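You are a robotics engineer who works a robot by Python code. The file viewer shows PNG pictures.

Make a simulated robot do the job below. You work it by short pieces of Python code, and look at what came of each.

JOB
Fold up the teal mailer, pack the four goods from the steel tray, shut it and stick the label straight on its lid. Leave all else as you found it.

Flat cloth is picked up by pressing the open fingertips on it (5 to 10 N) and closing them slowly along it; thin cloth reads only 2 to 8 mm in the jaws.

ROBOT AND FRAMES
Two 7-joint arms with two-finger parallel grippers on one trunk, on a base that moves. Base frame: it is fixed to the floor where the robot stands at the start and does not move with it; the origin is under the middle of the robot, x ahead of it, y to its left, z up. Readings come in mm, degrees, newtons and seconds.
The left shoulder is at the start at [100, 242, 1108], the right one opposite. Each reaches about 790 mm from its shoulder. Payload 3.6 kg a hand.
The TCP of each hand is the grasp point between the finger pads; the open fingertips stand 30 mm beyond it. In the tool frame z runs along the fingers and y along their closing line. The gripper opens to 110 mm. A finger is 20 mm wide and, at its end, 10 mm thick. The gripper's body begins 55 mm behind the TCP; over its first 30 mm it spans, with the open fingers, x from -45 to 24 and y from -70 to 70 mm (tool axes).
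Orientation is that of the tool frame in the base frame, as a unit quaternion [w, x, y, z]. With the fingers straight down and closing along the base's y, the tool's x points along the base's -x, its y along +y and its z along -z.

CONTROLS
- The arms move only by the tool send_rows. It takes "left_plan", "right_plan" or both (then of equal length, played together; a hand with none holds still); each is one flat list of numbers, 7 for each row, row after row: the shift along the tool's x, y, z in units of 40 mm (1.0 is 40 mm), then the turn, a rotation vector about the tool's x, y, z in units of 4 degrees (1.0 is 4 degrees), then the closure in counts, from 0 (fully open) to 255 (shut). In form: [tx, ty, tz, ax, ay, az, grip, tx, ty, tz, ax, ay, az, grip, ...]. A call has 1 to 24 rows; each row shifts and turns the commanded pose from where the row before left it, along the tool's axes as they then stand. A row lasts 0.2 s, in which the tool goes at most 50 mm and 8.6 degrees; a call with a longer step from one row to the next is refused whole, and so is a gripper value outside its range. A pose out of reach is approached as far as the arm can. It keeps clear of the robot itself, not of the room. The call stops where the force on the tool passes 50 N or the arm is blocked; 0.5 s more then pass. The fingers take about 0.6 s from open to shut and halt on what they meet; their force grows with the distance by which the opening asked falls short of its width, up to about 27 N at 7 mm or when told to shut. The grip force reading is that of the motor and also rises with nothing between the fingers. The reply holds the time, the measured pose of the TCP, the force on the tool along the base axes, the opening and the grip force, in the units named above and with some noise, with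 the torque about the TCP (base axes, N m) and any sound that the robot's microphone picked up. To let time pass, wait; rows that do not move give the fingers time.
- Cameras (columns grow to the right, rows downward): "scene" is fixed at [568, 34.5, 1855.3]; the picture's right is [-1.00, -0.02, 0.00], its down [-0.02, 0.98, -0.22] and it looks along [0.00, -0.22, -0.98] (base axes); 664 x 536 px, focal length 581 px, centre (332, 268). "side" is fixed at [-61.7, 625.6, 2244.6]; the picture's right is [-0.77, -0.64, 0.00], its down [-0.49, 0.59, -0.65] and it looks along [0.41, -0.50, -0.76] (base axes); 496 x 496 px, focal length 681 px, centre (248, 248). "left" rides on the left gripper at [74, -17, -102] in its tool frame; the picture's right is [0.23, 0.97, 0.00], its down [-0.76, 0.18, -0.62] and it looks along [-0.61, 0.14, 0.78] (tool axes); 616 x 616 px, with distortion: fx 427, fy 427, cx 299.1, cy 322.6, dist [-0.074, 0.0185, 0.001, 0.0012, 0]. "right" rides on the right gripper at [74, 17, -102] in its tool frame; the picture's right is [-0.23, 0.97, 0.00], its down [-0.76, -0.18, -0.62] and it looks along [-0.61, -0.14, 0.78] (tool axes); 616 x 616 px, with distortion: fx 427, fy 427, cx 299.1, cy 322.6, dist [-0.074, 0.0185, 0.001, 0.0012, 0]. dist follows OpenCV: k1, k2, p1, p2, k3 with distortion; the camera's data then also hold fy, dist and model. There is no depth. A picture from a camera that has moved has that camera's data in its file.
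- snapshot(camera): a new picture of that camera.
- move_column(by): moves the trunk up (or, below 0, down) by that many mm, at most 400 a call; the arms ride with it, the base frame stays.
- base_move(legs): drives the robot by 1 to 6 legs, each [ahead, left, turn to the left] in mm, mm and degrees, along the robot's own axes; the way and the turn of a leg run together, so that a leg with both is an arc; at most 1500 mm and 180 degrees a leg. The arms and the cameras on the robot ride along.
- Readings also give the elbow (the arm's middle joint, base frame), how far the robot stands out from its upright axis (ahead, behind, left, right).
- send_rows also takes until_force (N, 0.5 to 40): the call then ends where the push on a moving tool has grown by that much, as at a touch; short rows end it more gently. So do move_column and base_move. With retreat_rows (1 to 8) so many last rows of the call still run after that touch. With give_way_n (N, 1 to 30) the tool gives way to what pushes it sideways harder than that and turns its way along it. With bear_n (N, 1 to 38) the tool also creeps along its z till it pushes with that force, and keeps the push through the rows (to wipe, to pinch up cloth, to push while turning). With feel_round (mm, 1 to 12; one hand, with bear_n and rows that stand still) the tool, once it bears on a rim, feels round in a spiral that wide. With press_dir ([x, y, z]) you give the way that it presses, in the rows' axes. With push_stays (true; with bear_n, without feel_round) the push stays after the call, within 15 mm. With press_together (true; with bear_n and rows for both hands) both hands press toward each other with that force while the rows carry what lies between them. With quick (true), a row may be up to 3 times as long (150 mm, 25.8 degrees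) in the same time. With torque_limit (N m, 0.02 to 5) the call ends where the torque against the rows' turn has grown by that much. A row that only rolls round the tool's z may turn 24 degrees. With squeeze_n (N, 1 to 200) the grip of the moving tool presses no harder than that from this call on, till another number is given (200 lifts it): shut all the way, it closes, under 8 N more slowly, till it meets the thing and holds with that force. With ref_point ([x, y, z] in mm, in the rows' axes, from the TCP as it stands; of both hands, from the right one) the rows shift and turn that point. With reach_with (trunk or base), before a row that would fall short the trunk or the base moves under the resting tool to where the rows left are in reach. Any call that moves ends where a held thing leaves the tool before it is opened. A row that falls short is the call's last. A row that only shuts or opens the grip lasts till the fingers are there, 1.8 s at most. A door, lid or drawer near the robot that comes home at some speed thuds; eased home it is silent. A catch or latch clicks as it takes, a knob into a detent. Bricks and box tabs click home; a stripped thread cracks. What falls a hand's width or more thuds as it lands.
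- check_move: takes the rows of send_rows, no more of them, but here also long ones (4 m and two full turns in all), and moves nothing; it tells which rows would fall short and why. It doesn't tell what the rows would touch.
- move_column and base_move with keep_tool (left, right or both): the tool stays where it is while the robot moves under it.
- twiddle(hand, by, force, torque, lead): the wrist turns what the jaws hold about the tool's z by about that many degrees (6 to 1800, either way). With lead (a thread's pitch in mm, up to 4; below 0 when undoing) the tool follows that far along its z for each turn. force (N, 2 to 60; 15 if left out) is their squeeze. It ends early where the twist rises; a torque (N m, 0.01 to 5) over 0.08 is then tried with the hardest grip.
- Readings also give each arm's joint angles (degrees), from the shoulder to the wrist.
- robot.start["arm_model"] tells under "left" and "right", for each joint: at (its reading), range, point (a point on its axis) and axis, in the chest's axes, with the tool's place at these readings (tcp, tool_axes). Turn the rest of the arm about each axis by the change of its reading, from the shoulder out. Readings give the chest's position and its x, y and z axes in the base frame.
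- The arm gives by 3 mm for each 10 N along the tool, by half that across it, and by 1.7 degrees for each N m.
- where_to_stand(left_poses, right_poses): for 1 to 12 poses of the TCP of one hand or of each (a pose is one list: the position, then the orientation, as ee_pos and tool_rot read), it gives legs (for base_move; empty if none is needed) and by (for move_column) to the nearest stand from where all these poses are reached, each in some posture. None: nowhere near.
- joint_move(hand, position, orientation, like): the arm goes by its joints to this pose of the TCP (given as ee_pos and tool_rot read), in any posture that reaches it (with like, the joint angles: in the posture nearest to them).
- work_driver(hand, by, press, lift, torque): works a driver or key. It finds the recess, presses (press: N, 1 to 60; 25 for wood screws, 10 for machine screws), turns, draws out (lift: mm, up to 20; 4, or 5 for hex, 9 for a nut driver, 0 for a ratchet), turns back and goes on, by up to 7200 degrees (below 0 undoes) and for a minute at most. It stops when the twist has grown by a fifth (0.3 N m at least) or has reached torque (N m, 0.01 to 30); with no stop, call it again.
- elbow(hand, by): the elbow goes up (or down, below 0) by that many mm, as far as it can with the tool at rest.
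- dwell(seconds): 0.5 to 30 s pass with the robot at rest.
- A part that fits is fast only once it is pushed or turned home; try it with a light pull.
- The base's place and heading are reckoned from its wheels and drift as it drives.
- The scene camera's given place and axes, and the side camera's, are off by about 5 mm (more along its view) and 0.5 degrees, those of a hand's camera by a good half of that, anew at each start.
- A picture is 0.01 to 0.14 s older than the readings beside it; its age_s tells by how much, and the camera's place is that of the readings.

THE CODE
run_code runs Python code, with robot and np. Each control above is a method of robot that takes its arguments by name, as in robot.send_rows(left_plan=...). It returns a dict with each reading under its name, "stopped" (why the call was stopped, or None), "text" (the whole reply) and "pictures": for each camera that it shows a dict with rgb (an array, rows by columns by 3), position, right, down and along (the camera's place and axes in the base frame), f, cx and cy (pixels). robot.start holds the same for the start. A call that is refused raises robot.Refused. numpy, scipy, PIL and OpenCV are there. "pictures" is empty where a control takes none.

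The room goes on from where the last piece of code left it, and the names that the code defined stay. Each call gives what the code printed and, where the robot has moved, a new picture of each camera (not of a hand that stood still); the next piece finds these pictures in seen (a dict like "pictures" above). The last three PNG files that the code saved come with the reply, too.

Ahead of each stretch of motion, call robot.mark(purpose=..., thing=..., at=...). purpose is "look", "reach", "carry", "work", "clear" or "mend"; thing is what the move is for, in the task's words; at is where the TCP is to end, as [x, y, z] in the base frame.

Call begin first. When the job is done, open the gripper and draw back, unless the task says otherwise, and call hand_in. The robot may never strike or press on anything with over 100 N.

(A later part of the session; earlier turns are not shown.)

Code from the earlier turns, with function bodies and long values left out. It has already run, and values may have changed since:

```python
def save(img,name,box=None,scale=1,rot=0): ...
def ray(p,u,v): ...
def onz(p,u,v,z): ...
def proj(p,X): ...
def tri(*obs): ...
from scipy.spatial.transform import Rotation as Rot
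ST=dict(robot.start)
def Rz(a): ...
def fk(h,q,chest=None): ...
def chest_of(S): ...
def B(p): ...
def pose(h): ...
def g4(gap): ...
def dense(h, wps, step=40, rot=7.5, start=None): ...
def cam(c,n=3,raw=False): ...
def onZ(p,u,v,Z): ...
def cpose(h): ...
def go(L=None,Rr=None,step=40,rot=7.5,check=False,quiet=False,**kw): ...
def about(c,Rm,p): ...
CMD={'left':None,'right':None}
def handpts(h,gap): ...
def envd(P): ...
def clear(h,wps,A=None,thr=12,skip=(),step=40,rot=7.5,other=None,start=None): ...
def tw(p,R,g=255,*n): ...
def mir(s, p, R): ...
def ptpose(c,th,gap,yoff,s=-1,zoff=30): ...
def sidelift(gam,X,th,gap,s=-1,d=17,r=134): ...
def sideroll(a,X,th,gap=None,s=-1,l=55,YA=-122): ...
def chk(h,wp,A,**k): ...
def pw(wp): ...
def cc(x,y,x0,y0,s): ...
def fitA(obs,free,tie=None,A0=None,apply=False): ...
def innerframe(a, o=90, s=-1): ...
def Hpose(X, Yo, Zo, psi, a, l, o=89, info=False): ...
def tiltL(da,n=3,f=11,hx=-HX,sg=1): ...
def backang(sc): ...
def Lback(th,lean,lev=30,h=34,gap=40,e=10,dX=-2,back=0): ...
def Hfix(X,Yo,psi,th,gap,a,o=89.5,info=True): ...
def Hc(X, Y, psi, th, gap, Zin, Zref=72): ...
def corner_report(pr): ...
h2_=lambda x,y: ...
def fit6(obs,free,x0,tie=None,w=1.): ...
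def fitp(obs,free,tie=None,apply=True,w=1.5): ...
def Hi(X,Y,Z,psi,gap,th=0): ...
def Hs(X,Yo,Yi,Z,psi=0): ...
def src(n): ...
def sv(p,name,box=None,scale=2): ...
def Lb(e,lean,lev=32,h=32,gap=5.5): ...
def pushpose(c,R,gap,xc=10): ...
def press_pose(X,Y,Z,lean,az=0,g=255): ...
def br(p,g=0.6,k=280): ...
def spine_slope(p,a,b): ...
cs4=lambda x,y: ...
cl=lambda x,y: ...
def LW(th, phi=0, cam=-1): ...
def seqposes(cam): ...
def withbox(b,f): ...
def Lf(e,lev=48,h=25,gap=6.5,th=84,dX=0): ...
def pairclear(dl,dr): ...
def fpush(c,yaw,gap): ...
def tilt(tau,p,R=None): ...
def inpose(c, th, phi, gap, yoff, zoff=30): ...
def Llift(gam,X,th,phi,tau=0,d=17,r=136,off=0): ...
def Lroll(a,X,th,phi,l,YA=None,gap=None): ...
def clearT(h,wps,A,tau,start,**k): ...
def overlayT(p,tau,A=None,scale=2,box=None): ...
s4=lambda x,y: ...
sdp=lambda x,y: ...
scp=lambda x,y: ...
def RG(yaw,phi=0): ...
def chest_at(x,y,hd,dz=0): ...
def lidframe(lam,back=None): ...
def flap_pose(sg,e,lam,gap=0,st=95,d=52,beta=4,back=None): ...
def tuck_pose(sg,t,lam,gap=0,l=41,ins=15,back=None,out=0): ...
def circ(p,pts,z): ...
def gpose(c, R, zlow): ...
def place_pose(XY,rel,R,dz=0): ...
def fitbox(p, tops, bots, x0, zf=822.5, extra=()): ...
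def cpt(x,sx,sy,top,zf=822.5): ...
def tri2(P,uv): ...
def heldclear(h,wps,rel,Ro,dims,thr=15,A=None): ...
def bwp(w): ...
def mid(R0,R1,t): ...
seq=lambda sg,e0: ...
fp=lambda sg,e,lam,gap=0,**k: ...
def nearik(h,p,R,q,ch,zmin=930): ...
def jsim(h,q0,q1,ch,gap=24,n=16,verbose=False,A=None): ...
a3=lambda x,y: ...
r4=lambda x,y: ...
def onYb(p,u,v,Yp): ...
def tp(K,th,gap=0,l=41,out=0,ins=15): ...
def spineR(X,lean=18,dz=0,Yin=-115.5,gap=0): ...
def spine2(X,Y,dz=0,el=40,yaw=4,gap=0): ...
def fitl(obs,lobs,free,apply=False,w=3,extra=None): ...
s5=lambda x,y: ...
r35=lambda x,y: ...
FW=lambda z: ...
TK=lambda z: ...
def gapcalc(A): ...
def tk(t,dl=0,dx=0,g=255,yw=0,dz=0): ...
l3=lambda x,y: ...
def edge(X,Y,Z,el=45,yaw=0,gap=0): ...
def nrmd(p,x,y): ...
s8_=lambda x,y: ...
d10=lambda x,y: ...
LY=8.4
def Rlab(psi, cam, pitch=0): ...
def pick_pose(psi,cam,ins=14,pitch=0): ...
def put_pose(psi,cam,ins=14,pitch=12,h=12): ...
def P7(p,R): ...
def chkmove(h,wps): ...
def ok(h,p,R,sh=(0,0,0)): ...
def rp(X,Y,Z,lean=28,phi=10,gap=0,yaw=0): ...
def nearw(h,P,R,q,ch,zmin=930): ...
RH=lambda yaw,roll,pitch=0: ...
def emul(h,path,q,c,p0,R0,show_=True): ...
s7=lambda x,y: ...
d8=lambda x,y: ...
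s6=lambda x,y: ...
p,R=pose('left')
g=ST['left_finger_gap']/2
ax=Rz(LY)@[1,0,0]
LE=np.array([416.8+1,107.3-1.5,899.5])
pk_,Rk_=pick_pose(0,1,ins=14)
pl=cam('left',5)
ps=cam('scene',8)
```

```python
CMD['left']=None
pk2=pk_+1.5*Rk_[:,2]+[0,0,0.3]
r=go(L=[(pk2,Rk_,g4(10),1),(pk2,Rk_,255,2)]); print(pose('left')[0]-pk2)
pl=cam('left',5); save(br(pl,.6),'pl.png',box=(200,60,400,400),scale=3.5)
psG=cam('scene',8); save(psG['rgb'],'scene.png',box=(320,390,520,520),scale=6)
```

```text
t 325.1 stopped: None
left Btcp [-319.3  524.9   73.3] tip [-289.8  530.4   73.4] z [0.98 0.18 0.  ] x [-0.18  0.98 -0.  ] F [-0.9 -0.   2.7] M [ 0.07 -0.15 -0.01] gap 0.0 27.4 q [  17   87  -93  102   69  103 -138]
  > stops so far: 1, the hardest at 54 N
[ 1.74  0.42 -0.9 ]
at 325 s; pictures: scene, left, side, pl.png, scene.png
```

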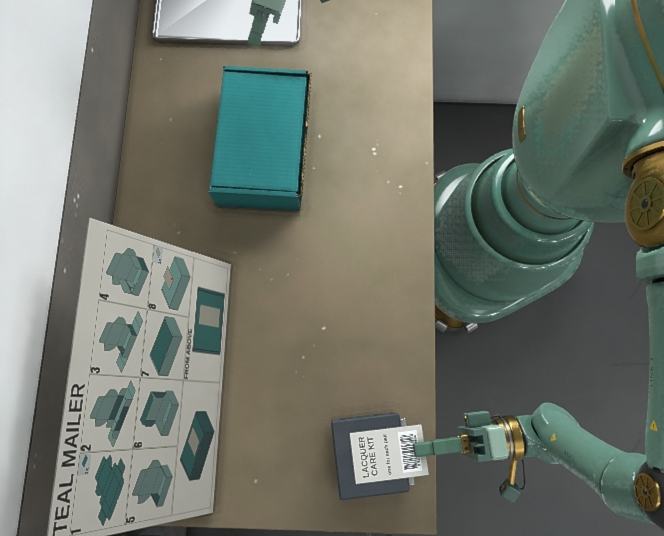

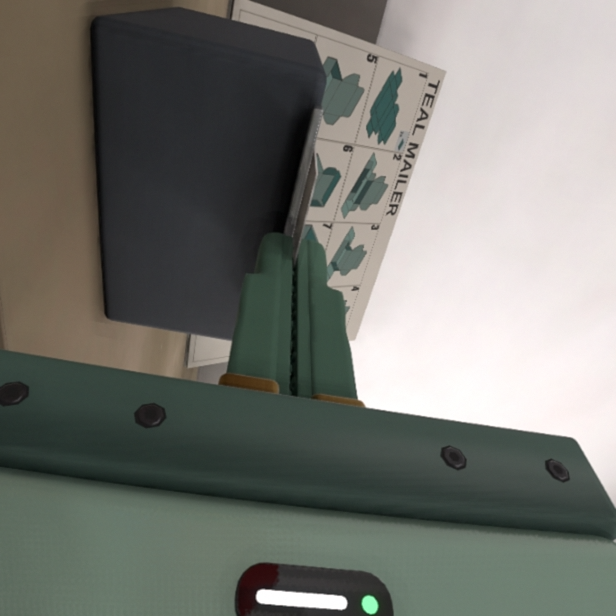

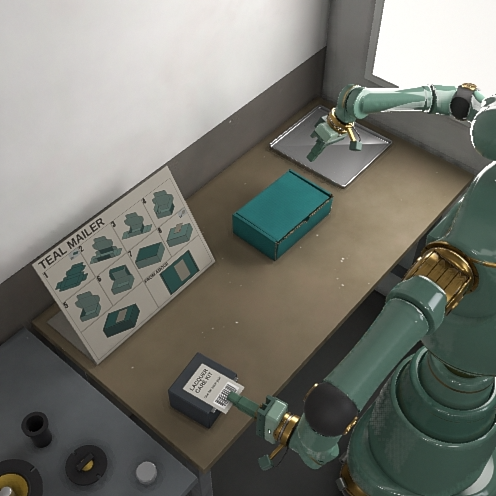

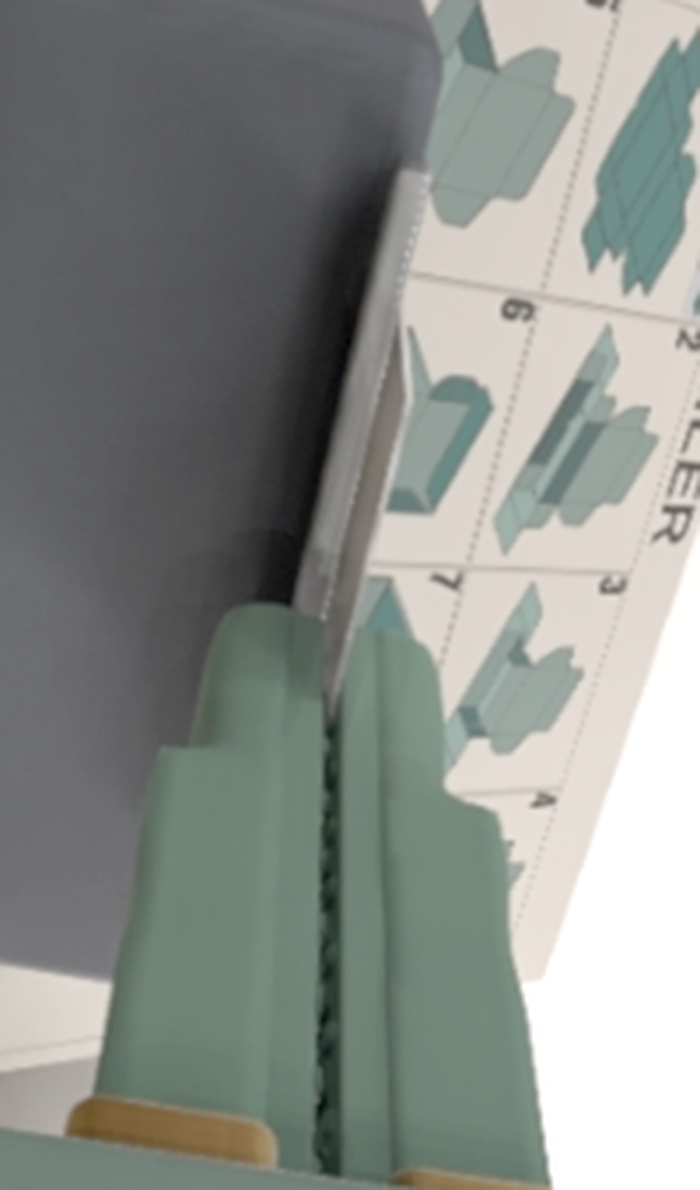

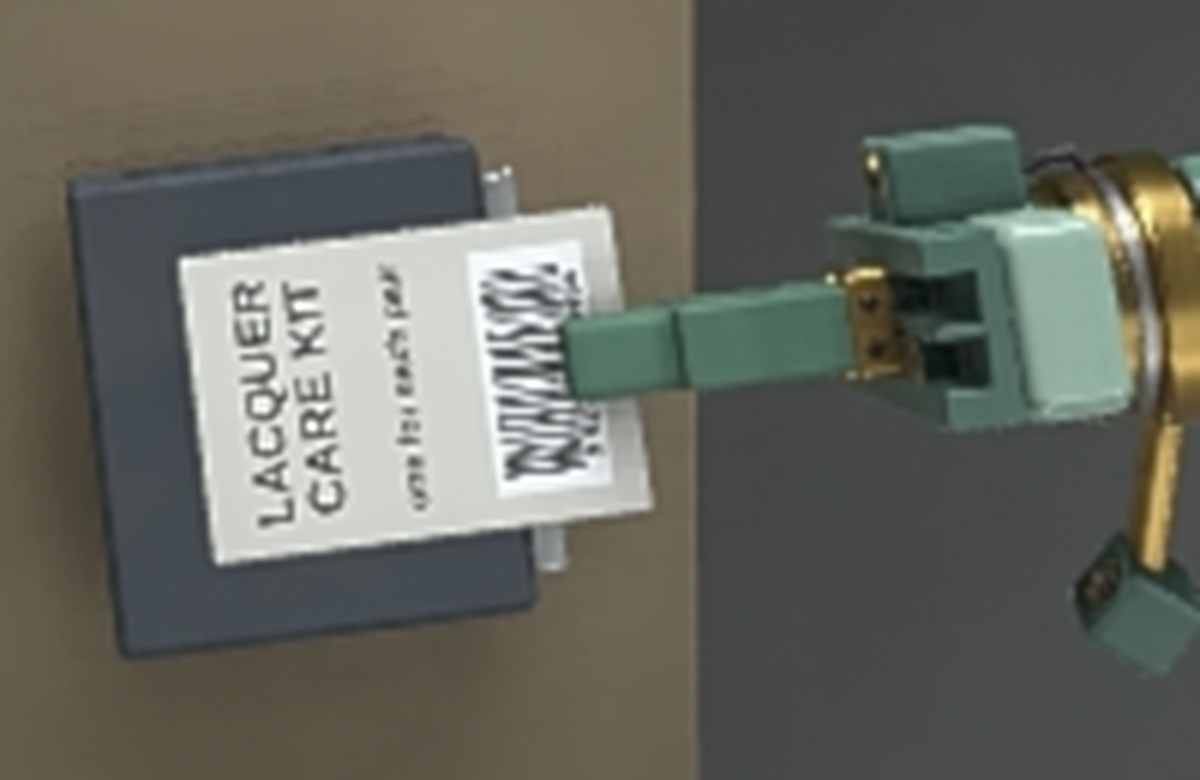

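```python
pG,RG_=pose('left'); lat=Rz(LY)@[0,1,0]
FE=pG+RG_[:,2]*(30+97)   # far edge
def peel(a,up=0,back=0):
    Rm=Rot.from_rotvec(lat*np.radians(a)).as_matrix(); return (about(FE,Rm,pG)+[0,0,up]-back*ax,Rm@RG_,255)
robot.mark(purpose='work',thing='label',at=[float(v) for v in peel(8)[0]])
r=go(L=[peel(2.5),peel(5),peel(8)],until_force=10)
pl=cam('left',5); save(br(pl,.6),'pl.png',box=(150,0,400,340),scale=3.5)
ps=cam('scene',8); save(ps['rgb'],'scene.png',box=(320,390,520,520),scale=6); pd_=cam('side',8); save(pd_['rgb'],'side.png',box=(160,345,275,435),scale=9)
```

```text
t 326.3 stopped: None
left Btcp [-314.8  527.    90. ] tip [-285.6  532.3   85.7] z [ 0.97  0.18 -0.14] x [-0.18  0.98  0.  ] F [-0.3 -0.1  0.6] M [0.02 0.01 0.  ] gap 0.0 26.8 q [  18   95  -92  110   78   89 -134]
  > stops so far: 1, the hardest at 54 N
at 326 s; pictures: scene, left, side, pl.png, scene.png, side.png
```

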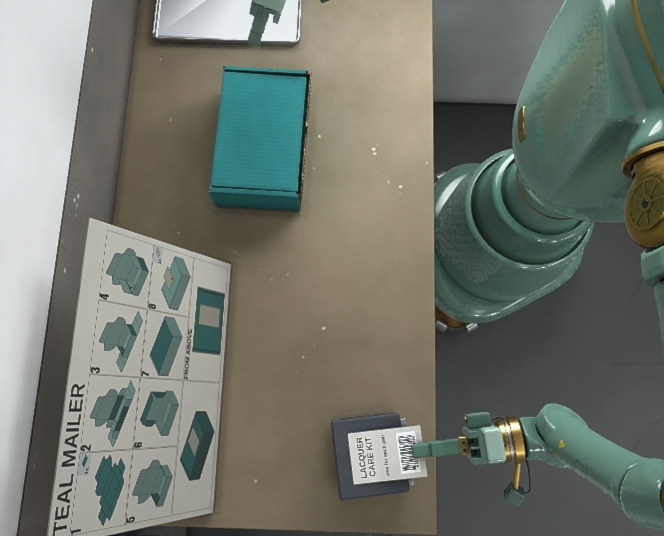

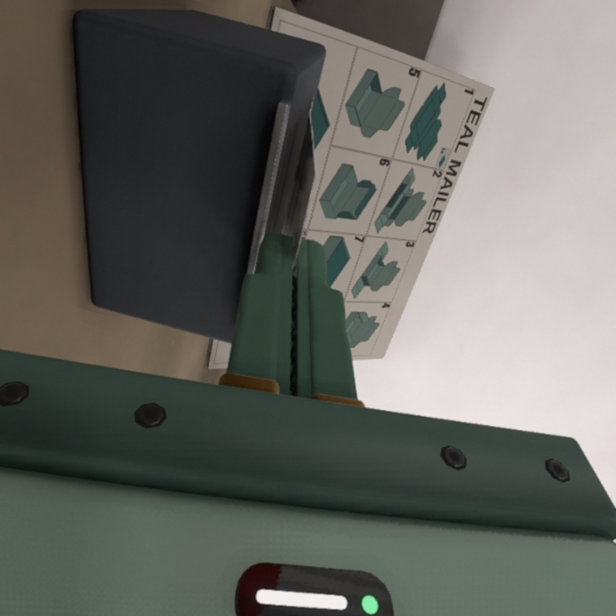

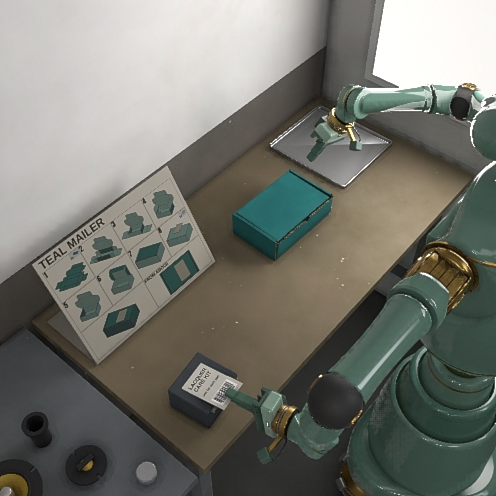

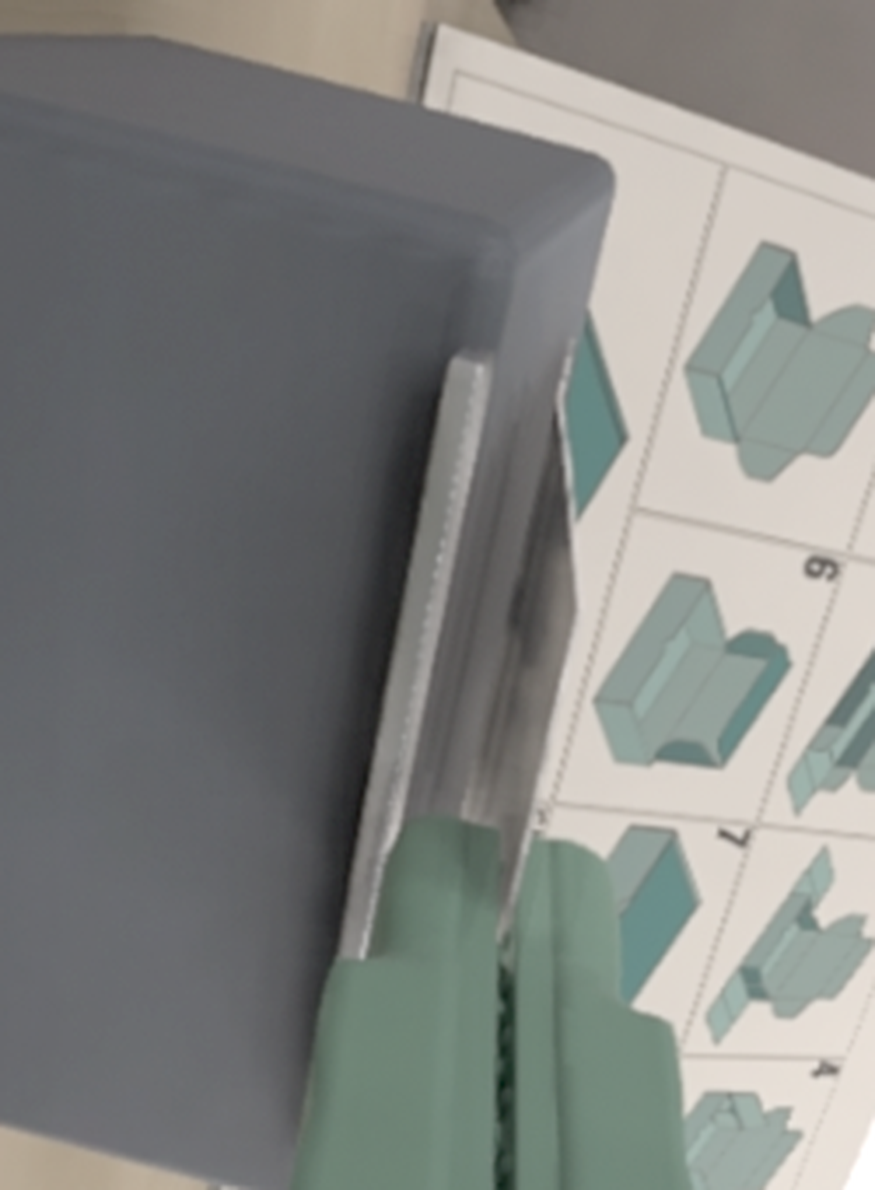

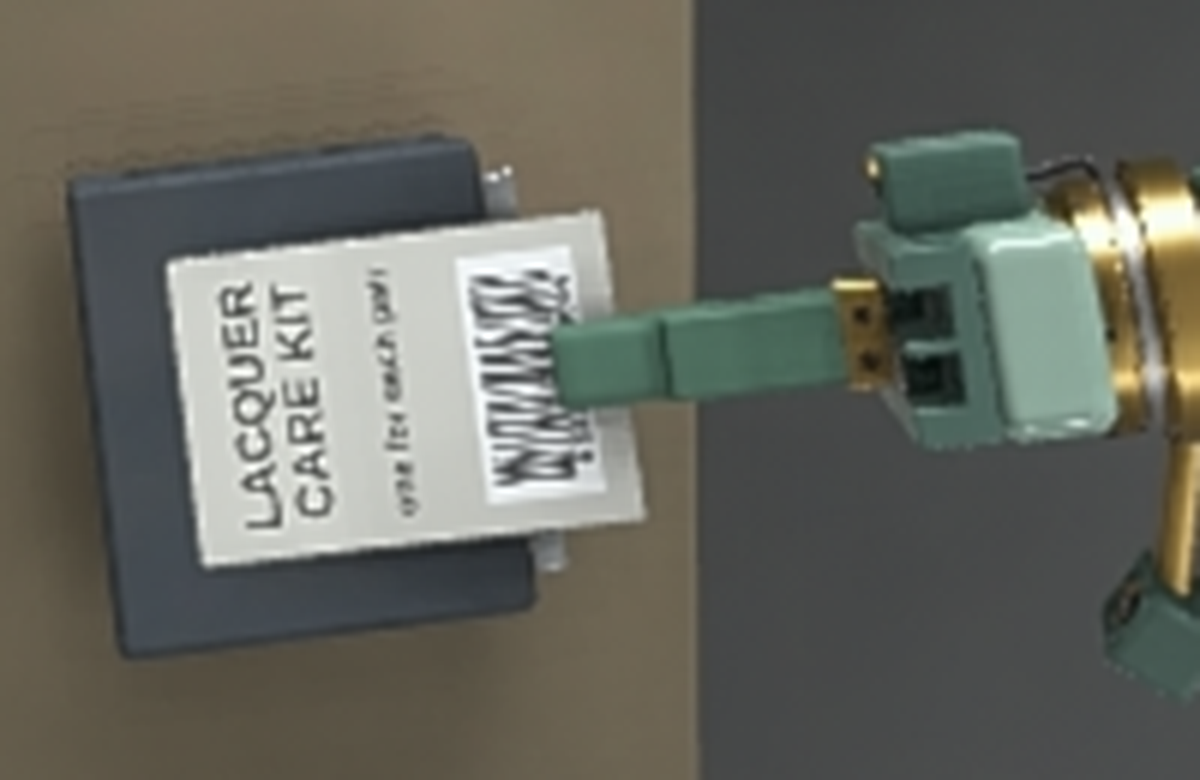

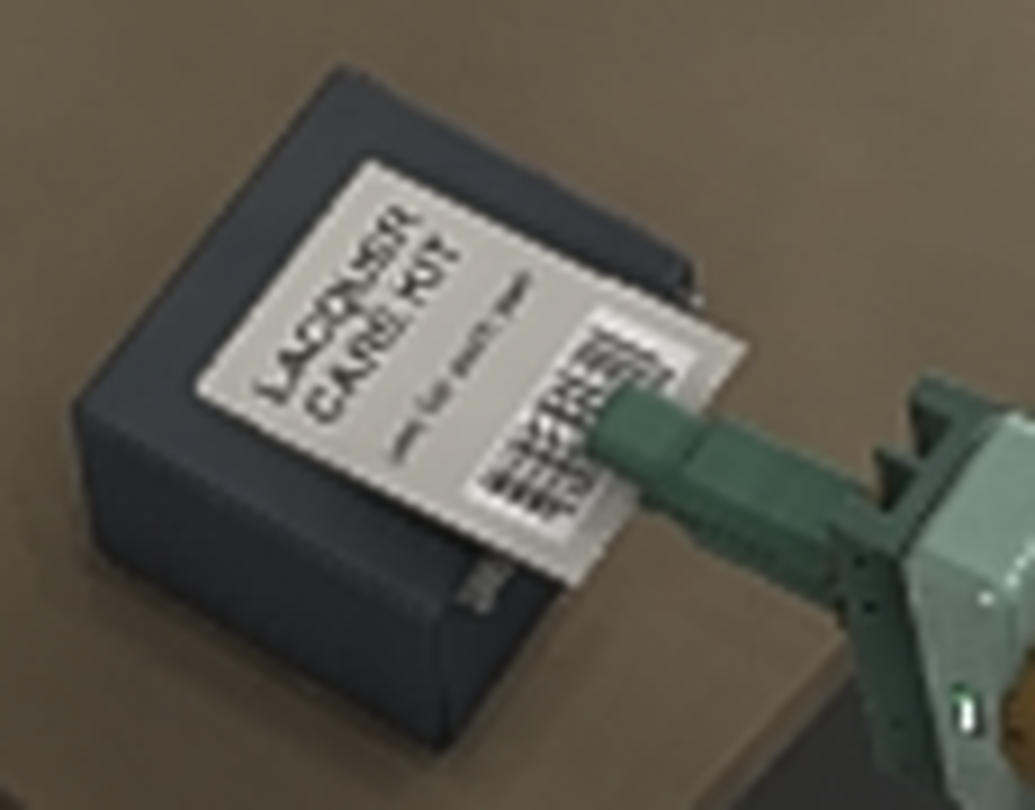

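```python
p,R=pose('left'); ch=chest_of(ST); qL=np.array(ST['left_joint angles'])
def lidZ(X): return 76-(75.9-X)*np.tan(np.radians(1.9))
INS=17
def put2(pitch=8,h=0,Xf=58,Y=-19.5,yaw=0,gap=0,back=0):
    # far edge of the label at Xf, h above the lid
    R=Rz(yaw)@Rlab(0,1,pitch); return bwp((np.array([Xf,Y,lidZ(Xf)+h+.3])-R[:,2]*(114.3-INS+30+back),R,g4(gap)))
PU=put2(7); print(PU[0],B(PU[0]))
for pt in (5,6,7,8,10):
    w=put2(pt); Pb=B(np.vstack([handpts('left',.5)['f-']])@w[1].T+w[0]); m=Pb[:,0]>-74; print(pt,'lower finger over lid %.1f'%(Pb[m,2]-lidZ(Pb[m,0])).min(),'over front wall %.1f'%(Pb[(Pb[:,0]<-76)&(Pb[:,0]>-88),2].min()-74.8))
path2=[(p+[0,0,45],R),((490,60,990),Rz(-4)@R),((590,-70,1005),mid(R,PU[1],.6)),((630,-250,1000),PU[1]),(put2(7,55)[0]+[0,40,0],PU[1]),put2(7,20)[:2]]
go(L=[(np.array(P,float),R_,255) for P,R_ in path2],check=True,step=48)
emul('left',path2,qL,ch,p,R)
```

```text
[ 636.47 -448.95  912.52] [-68.35 -19.5   91.22]
5 lower finger over lid -0.1 over front wall -2.3
6 lower finger over lid 2.0 over front wall 0.1
7 lower finger over lid 4.2 over front wall 2.5
8 lower finger over lid 6.3 over front wall 4.9
10 lower finger over lid 10.3 over front wall 9.7
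18 rows: every row is in reach
3 j4 m30 [  21.  103.  -83.  121.   86.   78. -134.] el [ 166.  125. 1265.] wr [ 263.   62. 1000.]
7 j6 m22 [  27.   96.  -73.  126.  105.   65. -149.] el [ 179.  128. 1231.] wr [ 335.    5. 1021.]
11 j43 m1 [  71.   80. -105.  127.  121.   69. -171.] el [ 245.  115. 1179.] wr [ 402.  -77. 1030.]
15 j5 m0 [ 103.   49. -144.  127.  122.  100. -171.] el [ 389.   37. 1223.] wr [ 424. -172. 1026.]
19 j6 m1 [ 103.   24. -143.  120.  131.  114. -170.] el [ 463.  -78. 1234.] wr [ 443. -270. 1018.]
23 j5 m4 [ 102.    1. -143.  107.  146.  118. -166.] el [ 482. -204. 1226.] wr [ 447. -376.  996.]
26 j6 m5 [  92.   -9. -141.   91.  150.  114. -167.] el [ 470. -258. 1178.] wr [ 448. -442.  956.]
{'disp': (1, 'f-', 0), 'table': (59, 'body', 26)}
at 326 s; pictures: scene, side
```

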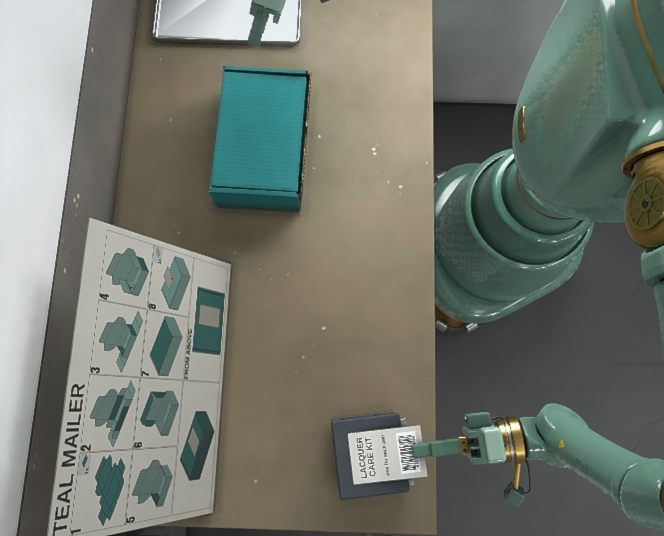

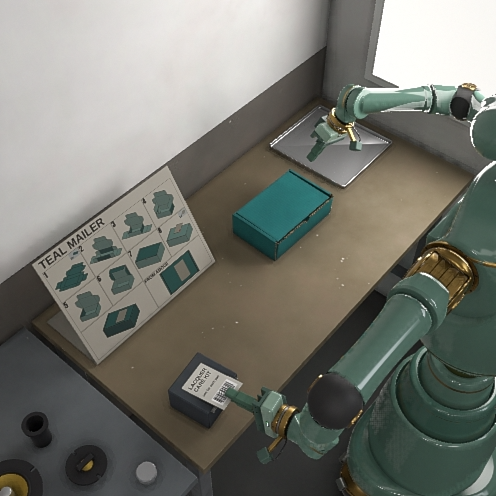

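```python
ds=dense('left',[(np.array(P,float),R_,255) for P,R_ in path2],110,16,start=(p,R)); print(len(ds))
for a in (40,-40): chkmove('left',ds+[(ds[-1][0],ds[-1][1]@Rz(a),255)])
def lsim(q0,q1,n=12):
    for t in np.linspace(0,1,n+1):
        P,R_,pts,_=fk('left',np.array(q0)*(1-t)+np.array(q1)*t,ch); print('  %.2f'%t,P.round(0),'z',R_[:,2].round(2),'y',R_[:,1].round(2),'far',(P+127*R_[:,2]).round(0),'el',pts[3].round(0))
for Ps,Pe in (((500,50,1020),put2(7,80)[0]+[0,90,0]),((560,-30,1040),put2(7,80)[0]+[0,90,0])):
    s0=nearw('left',np.array(Ps,float),Rz(-4)@R,np.array([24,100,-78,124,95,70,-140]),ch); s1=nearw('left',Pe,PU[1],np.array([50,15,-80,105,0,-100,5]),ch)
    print(s0[1].round(0),s1[0],s1[1].round(0),s1[2].round(0)); jsim('left',s0[1],s1[1],ch); lsim(s0[1],s1[1],8)
```

```text
9
left hand would fall short: row 10 (row 10: joint 3, 7 at its end (1 is at the shoulder); short by 2.0 mm and 25.0 degrees; another posture of the arm reaches the last pose; with reach_with the robot looks for a place from which the rows are in reach)
every row is in reach
[  25.  106.  -74.  128.  101.   65. -139.] 32.25136938354058 [ 49.  27. -77. 112.  -7. -93.  21.] [ 371.  -73. 1011.]
dev 183 low -149 {'table': (0, 'f-', 0.56), 'disp': (11, 'cam', 0.25), 'box': (0, 'f+', 0.81)}
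  0.00 [ 500.   50. 1020.] z [ 0.99  0.08 -0.14] y [0.14 0.01 0.99] far [ 625.   60. 1002.] el [ 163.  123. 1279.]
  0.12 [510. -58. 979.] z [ 0.92 -0.33 -0.2 ] y [0.25 0.13 0.96] far [ 627. -101.  954.] el [ 180.  128. 1229.]
  0.25 [ 498. -150.  940.] z [ 0.73 -0.62 -0.28] y [0.42 0.09 0.9 ] far [ 591. -229.  904.] el [ 201.  123. 1180.]
  0.38 [ 484. -217.  899.] z [ 0.53 -0.74 -0.41] y [ 0.55 -0.07  0.84] far [ 551. -311.  847.] el [ 227.  110. 1135.]
  0.50 [ 487. -261.  862.] z [ 0.43 -0.71 -0.56] y [ 0.59 -0.24  0.77] far [ 541. -351.  791.] el [ 256.   87. 1095.]
  0.62 [ 515. -290.  843.] z [ 0.48 -0.58 -0.66] y [ 0.59 -0.34  0.73] far [ 576. -363.  759.] el [ 286.   57. 1062.]
  0.75 [ 563. -314.  855.] z [ 0.65 -0.41 -0.64] y [ 0.55 -0.33  0.77] far [ 646. -365.  774.] el [ 317.   19. 1037.]
  0.88 [ 611. -337.  906.] z [ 0.86 -0.22 -0.45] y [ 0.41 -0.21  0.89] far [ 721. -365.  849.] el [ 346.  -25. 1020.]
  1.00 [ 636. -359.  992.] z [ 0.99 -0.04 -0.12] y [ 0.12 -0.    0.99] far [ 762. -364.  977.] el [ 371.  -73. 1011.]
[ -37.  122.  -12.  133.  115.   90. -149.] 32.25136938354058 [ 49.  27. -77. 112.  -7. -93.  21.] [ 371.  -73. 1011.]
dev 195 low -154 {'table': (0, 'f-', 0.62), 'disp': (14, 'cam', 0.38), 'box': (0, 'f+', 0.88)}
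  0.00 [ 560.  -30. 1040.] z [ 0.99  0.08 -0.14] y [0.14 0.01 0.99] far [ 685.  -20. 1022.] el [ 304.   80. 1319.]
  0.12 [ 546.  -60. 1032.] z [ 0.97 -0.22 -0.13] y [0.17 0.18 0.97] far [ 669.  -88. 1016.] el [ 249.  110. 1290.]
  0.25 [ 519. -103. 1000.] z [ 0.86 -0.47 -0.18] y [0.32 0.24 0.92] far [ 629. -162.  977.] el [ 209.  125. 1241.]
  0.38 [ 494. -150.  948.] z [ 0.71 -0.64 -0.29] y [0.5  0.18 0.85] far [ 585. -231.  911.] el [ 189.  124. 1181.]
  0.50 [ 483. -197.  891.] z [ 0.58 -0.68 -0.45] y [0.64 0.04 0.77] far [ 557. -283.  834.] el [ 193.  109. 1119.]
  0.62 [ 498. -237.  848.] z [ 0.53 -0.6  -0.6 ] y [ 0.7  -0.09  0.71] far [ 566. -313.  771.] el [ 219.   80. 1064.]
  0.75 [ 543. -274.  839.] z [ 0.63 -0.42 -0.66] y [ 0.67 -0.14  0.73] far [ 623. -327.  756.] el [ 263.   38. 1024.]
  0.88 [ 601. -313.  886.] z [ 0.83 -0.21 -0.51] y [ 0.5  -0.11  0.86] far [ 707. -339.  821.] el [ 316.  -14. 1006.]
  1.00 [ 636. -359.  992.] z [ 0.99 -0.04 -0.12] y [ 0.12 -0.    0.99] far [ 762. -364.  977.] el [ 371.  -73. 1011.]
at 326 s; pictures: scene, side
```

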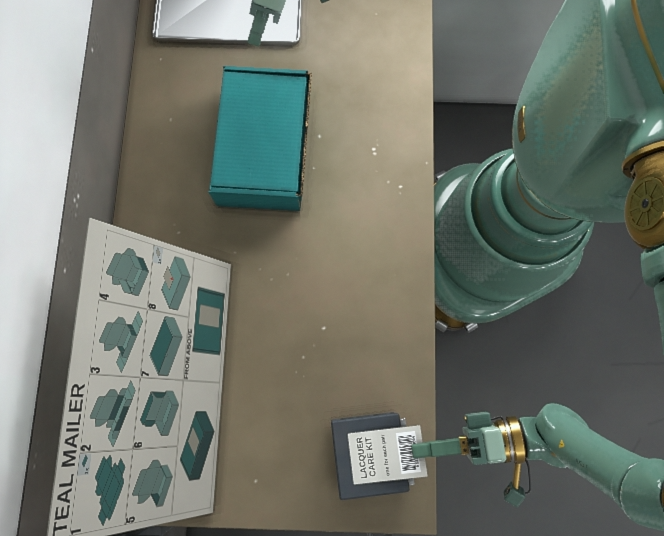

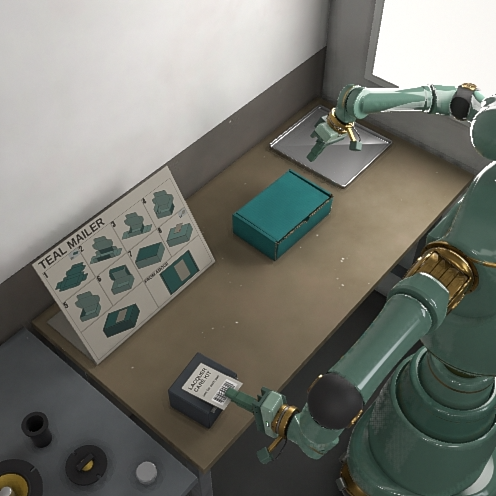

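```python
wl=[(np.array(P,float),R_,255) for P,R_ in path2]
ds=dense('left',wl,48,7.5,start=cpose('left')); print(len(ds))
chkmove('left',ds+[put2(7,0),put2(7,0,back=35),put2(7,30,back=60)])
for yw in (4,-4): chkmove('left',ds+[put2(7,0,yaw=yw),put2(7,0,back=35,yaw=yw)])
for a in (30,): chkmove('left',ds+[put2(7,0),(put2(7,0)[0],put2(7,0)[1]@Rz(a),255)])
clear('left',wl,thr=40,other=True)
heldclear('left',wl,np.array([0,0,30-INS+57.]),np.array([[0,0,1],[1,0,0],[0,1,0.]]),(114,76,0),thr=40)
print([round(float(envd(np.array([P+R_@[x,0,127] for x in(-38,38)]))['sheet'])) for P,R_,_ in ds])
```

```text
18
every row is in reach
every row is in reach
every row is in reach
left hand would fall short: row 20 (row 20: joint 3, 7 at its end (1 is at the shoulder); short by 2.0 mm and 17.0 degrees; another posture of the arm reaches the last pose; with reach_with the robot looks for a place from which the rows are in reach)
left 22 rows; near: {'f+:disp': (24.8, 1), 'f-:disp': (13.4, 1), 'body:disp': (22.0, 4), 'f+:front': (37.8, 22), 'f+:lid': (35.4, 22), 'f-:front': (22.8, 22), 'f-:lid': (24.4, 22), 'f-:tuck': (26.9, 22)}
held near {'lid': (20.3, 49, 49), 'back': (27.0, 49, 49)}
[248, 228, 209, 189, 168, 147, 125, 104, 95, 86, 76, 67, 80, 107, 141, 177, 195, 213]
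at 326 s; pictures: scene, side
```

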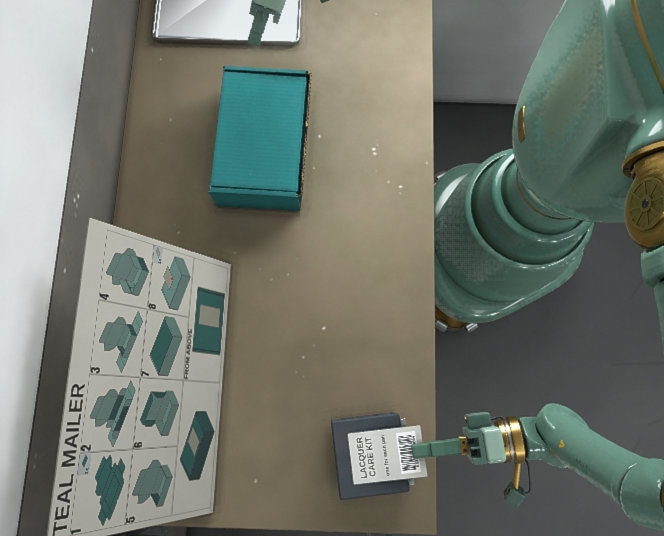

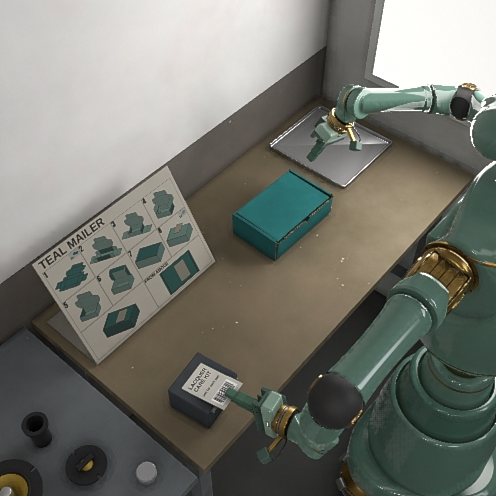

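```python
wl[0]=(p+[0,0,55],R,255); wl[1]=(np.array([490,60,1000.]),wl[1][1],255)
go(L=wl,step=48,check=True)
robot.mark(purpose='carry',thing='label',at=[float(v) for v in PU[0]])
r=go(L=wl,step=48); print(pose('left')[0]-wl[-1][0],ST['left_elbow'])
ps=cam('scene',8); pl=cam('left',5); pr=cam('right',5)
save(br(ps,.7,260),'scene.png',box=(200,55,340,220),scale=7); save(pl['rgb'],'pl.png',scale=1.8); save(pr['rgb'],'pr.png',scale=1.8)
```

```text
19 rows: every row is in reach
t 331.4 stopped: None
left Btcp [-66.4 -18.5 107.9] tip [-36.6 -18.5 104.2] z [ 0.99  0.   -0.12] x [-0.  1. -0.] F [0.7 0.4 0.5] M [-0.01 -0.    0.01] gap 0.0 27.2 q [  88   -5 -135   90  144  114 -173]
  > stops so far: 1, the hardest at 54 N
[ 2.03  0.95 -3.32] [468.6, -235.3, 1158.9]
at 331 s; pictures: scene, left, side, scene.png, pl.png, pr.png
```

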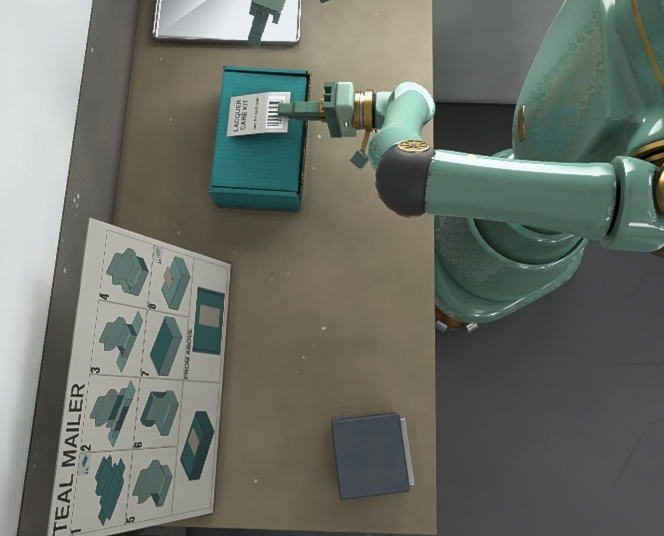

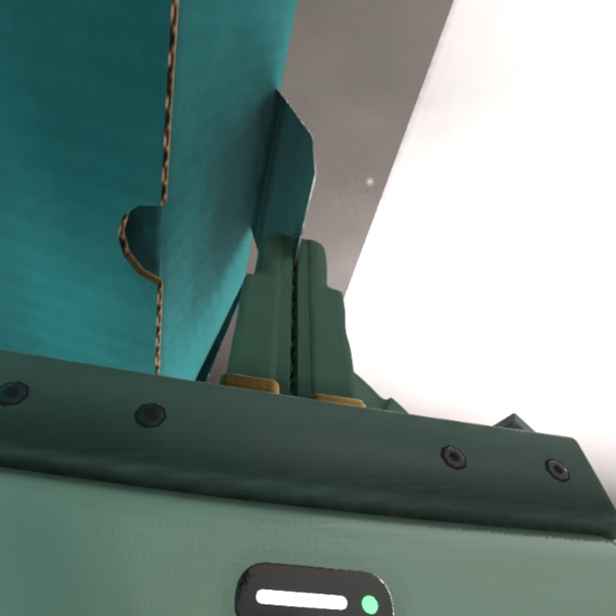

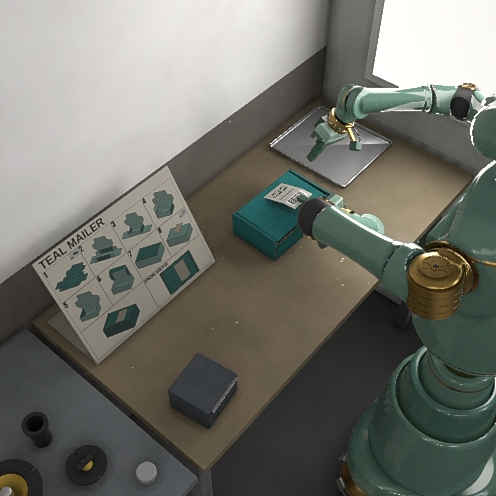

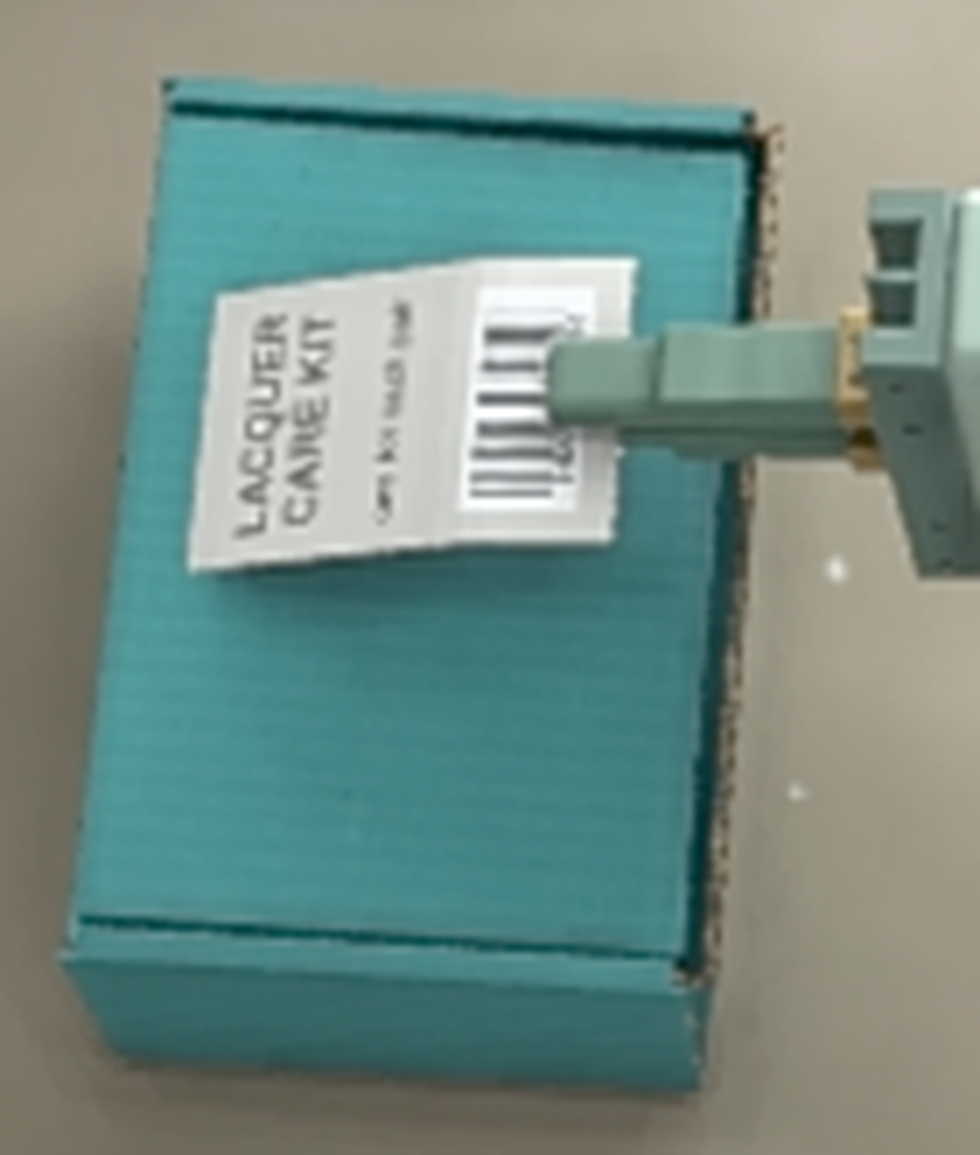

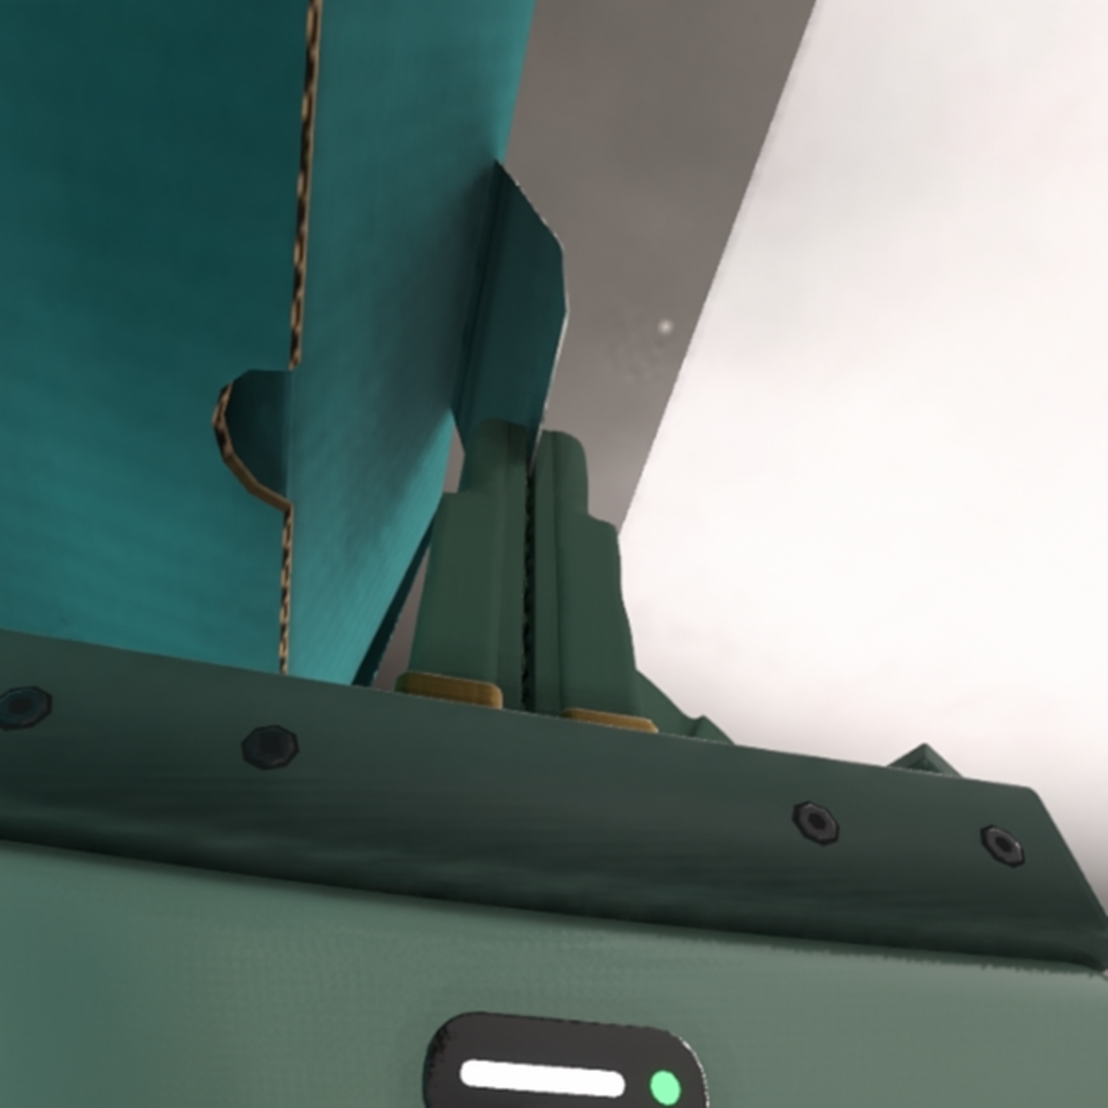

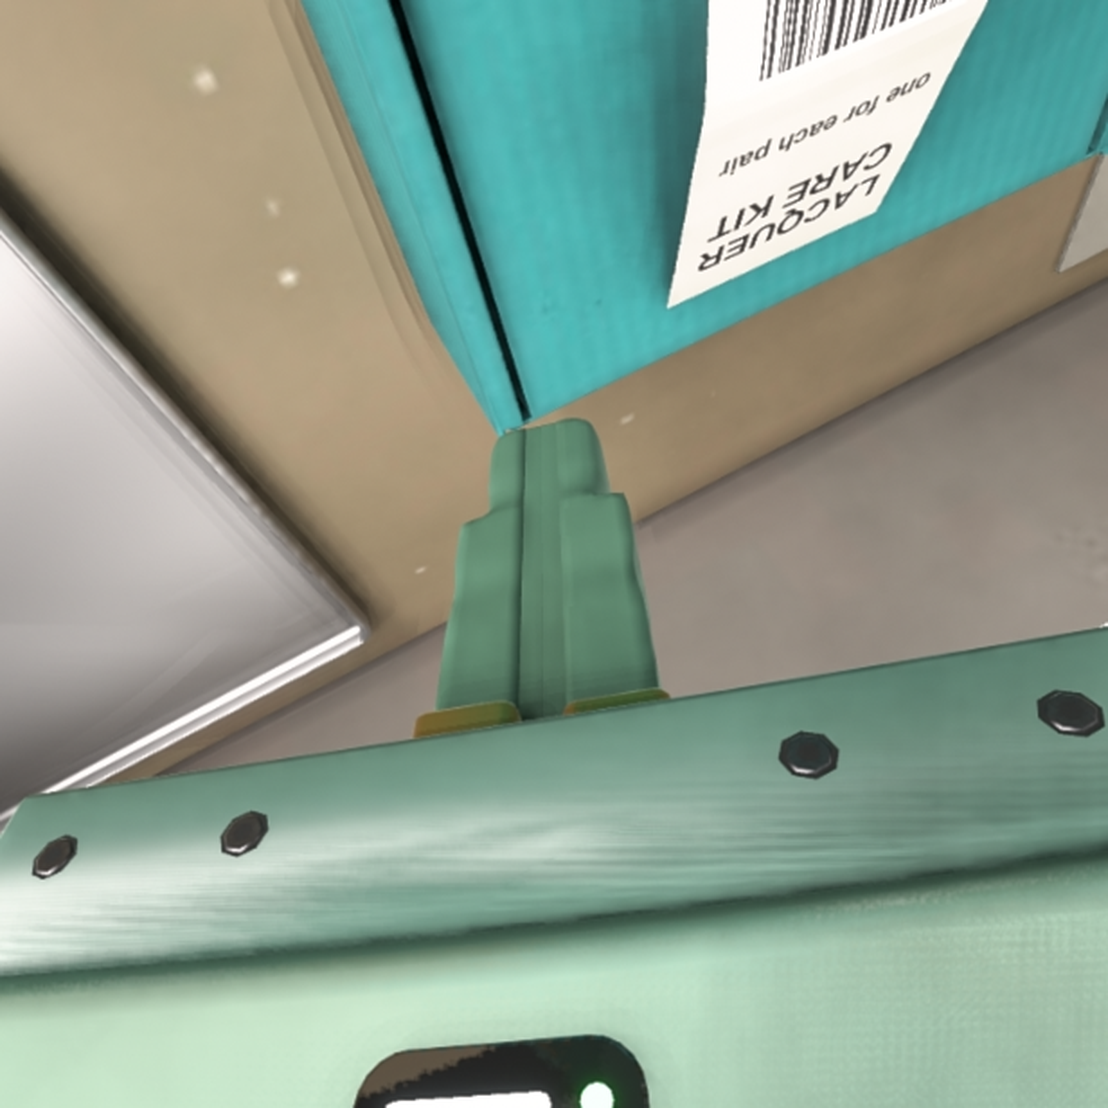

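```python
s7=lambda x,y: cc(x,y,200,55,7); c18=lambda x,y: cc(x,y,0,0,1.8)
for nm,a,b in (('far right',(217,295),(668,307)),('far left',(188,571),(877,211))):
    X,e=tri((ps,*s7(*a)),(pr,*c18(*b))); print(nm,B(X).round(1),e,'| scene on lid',onZ(ps,*s7(*a),75.7).round(1),'| right on lid',onZ(pr,*c18(*b),75.7).round(1))
print('left cam',B(tri((ps,*s7(188,571)),(pl,*c18(497,161)))[0]))
for nm,a,Z in (('kink r',(482,260),101),('kink l',(456,541),101),('near r',(637,259),106.3),('near l',(612,543),106.3)): print(nm,onZ(ps,*s7(*a),Z).round(1))
print('lid back edge, right cam',[onZ(pr,*c18(*a),76).round(1) for a in ((531,418),(800,290),(1087,155))])
print('lid right edge, right cam',[onZ(pr,*c18(*a),z).round(1) for a,z in (((529,412),76),((405,10),73))])
print('lid back edge, scene',[onZ(ps,*s7(*a),76).round(1) for a in ((160,130),(120,500),(76,900))])
print('lid sides, scene',[onZ(ps,*s7(*a),z).round(1) for a,z in (((175,114),76),((740,156),71.3),((82,913),76),((680,954),71.3))])
save(br(pl,.45),'pl.png',box=(230,70,340,270),scale=6)
```

```text
far right [ 55.4 -57.2  78. ] [2.2, 2.2] | scene on lid [ 57.8 -60.1  75.7] | right on lid [ 55.  -55.5  75.7]
far left [55.7 18.7 77.1] [1.7, 1.7] | scene on lid [57.5 17.  75.7] | right on lid [54.9 20.1 75.7]
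left cam [57.14 17.38 77.5 ]
kink r [-13.7 -60.  101. ]
kink l [-13.7  16.8 101. ]
near r [-53.2 -59.6 106.3]
near l [-52.9  17.6 106.3]
lid back edge, right cam [array([  72.8, -106.4,   76. ]), array([72.3, -7.2, 76. ]), array([ 71. , 110.7,  76. ])]
lid right edge, right cam [array([  69.9, -106.4,   76. ]), array([ -44.8, -106.3,   73. ])]
lid back edge, scene [array([  77.2, -106.1,   76. ]), array([76.8, -1.3, 76. ]), array([ 76.5, 107.1,  76. ])]
lid sides, scene [array([  73.8, -110.9,   76. ]), array([ -73.9, -110.4,   71.3]), array([ 74.6, 110.4,  76. ]), array([-74.5, 110.5,  71.3])]
at 331 s; pictures: pl.png
```

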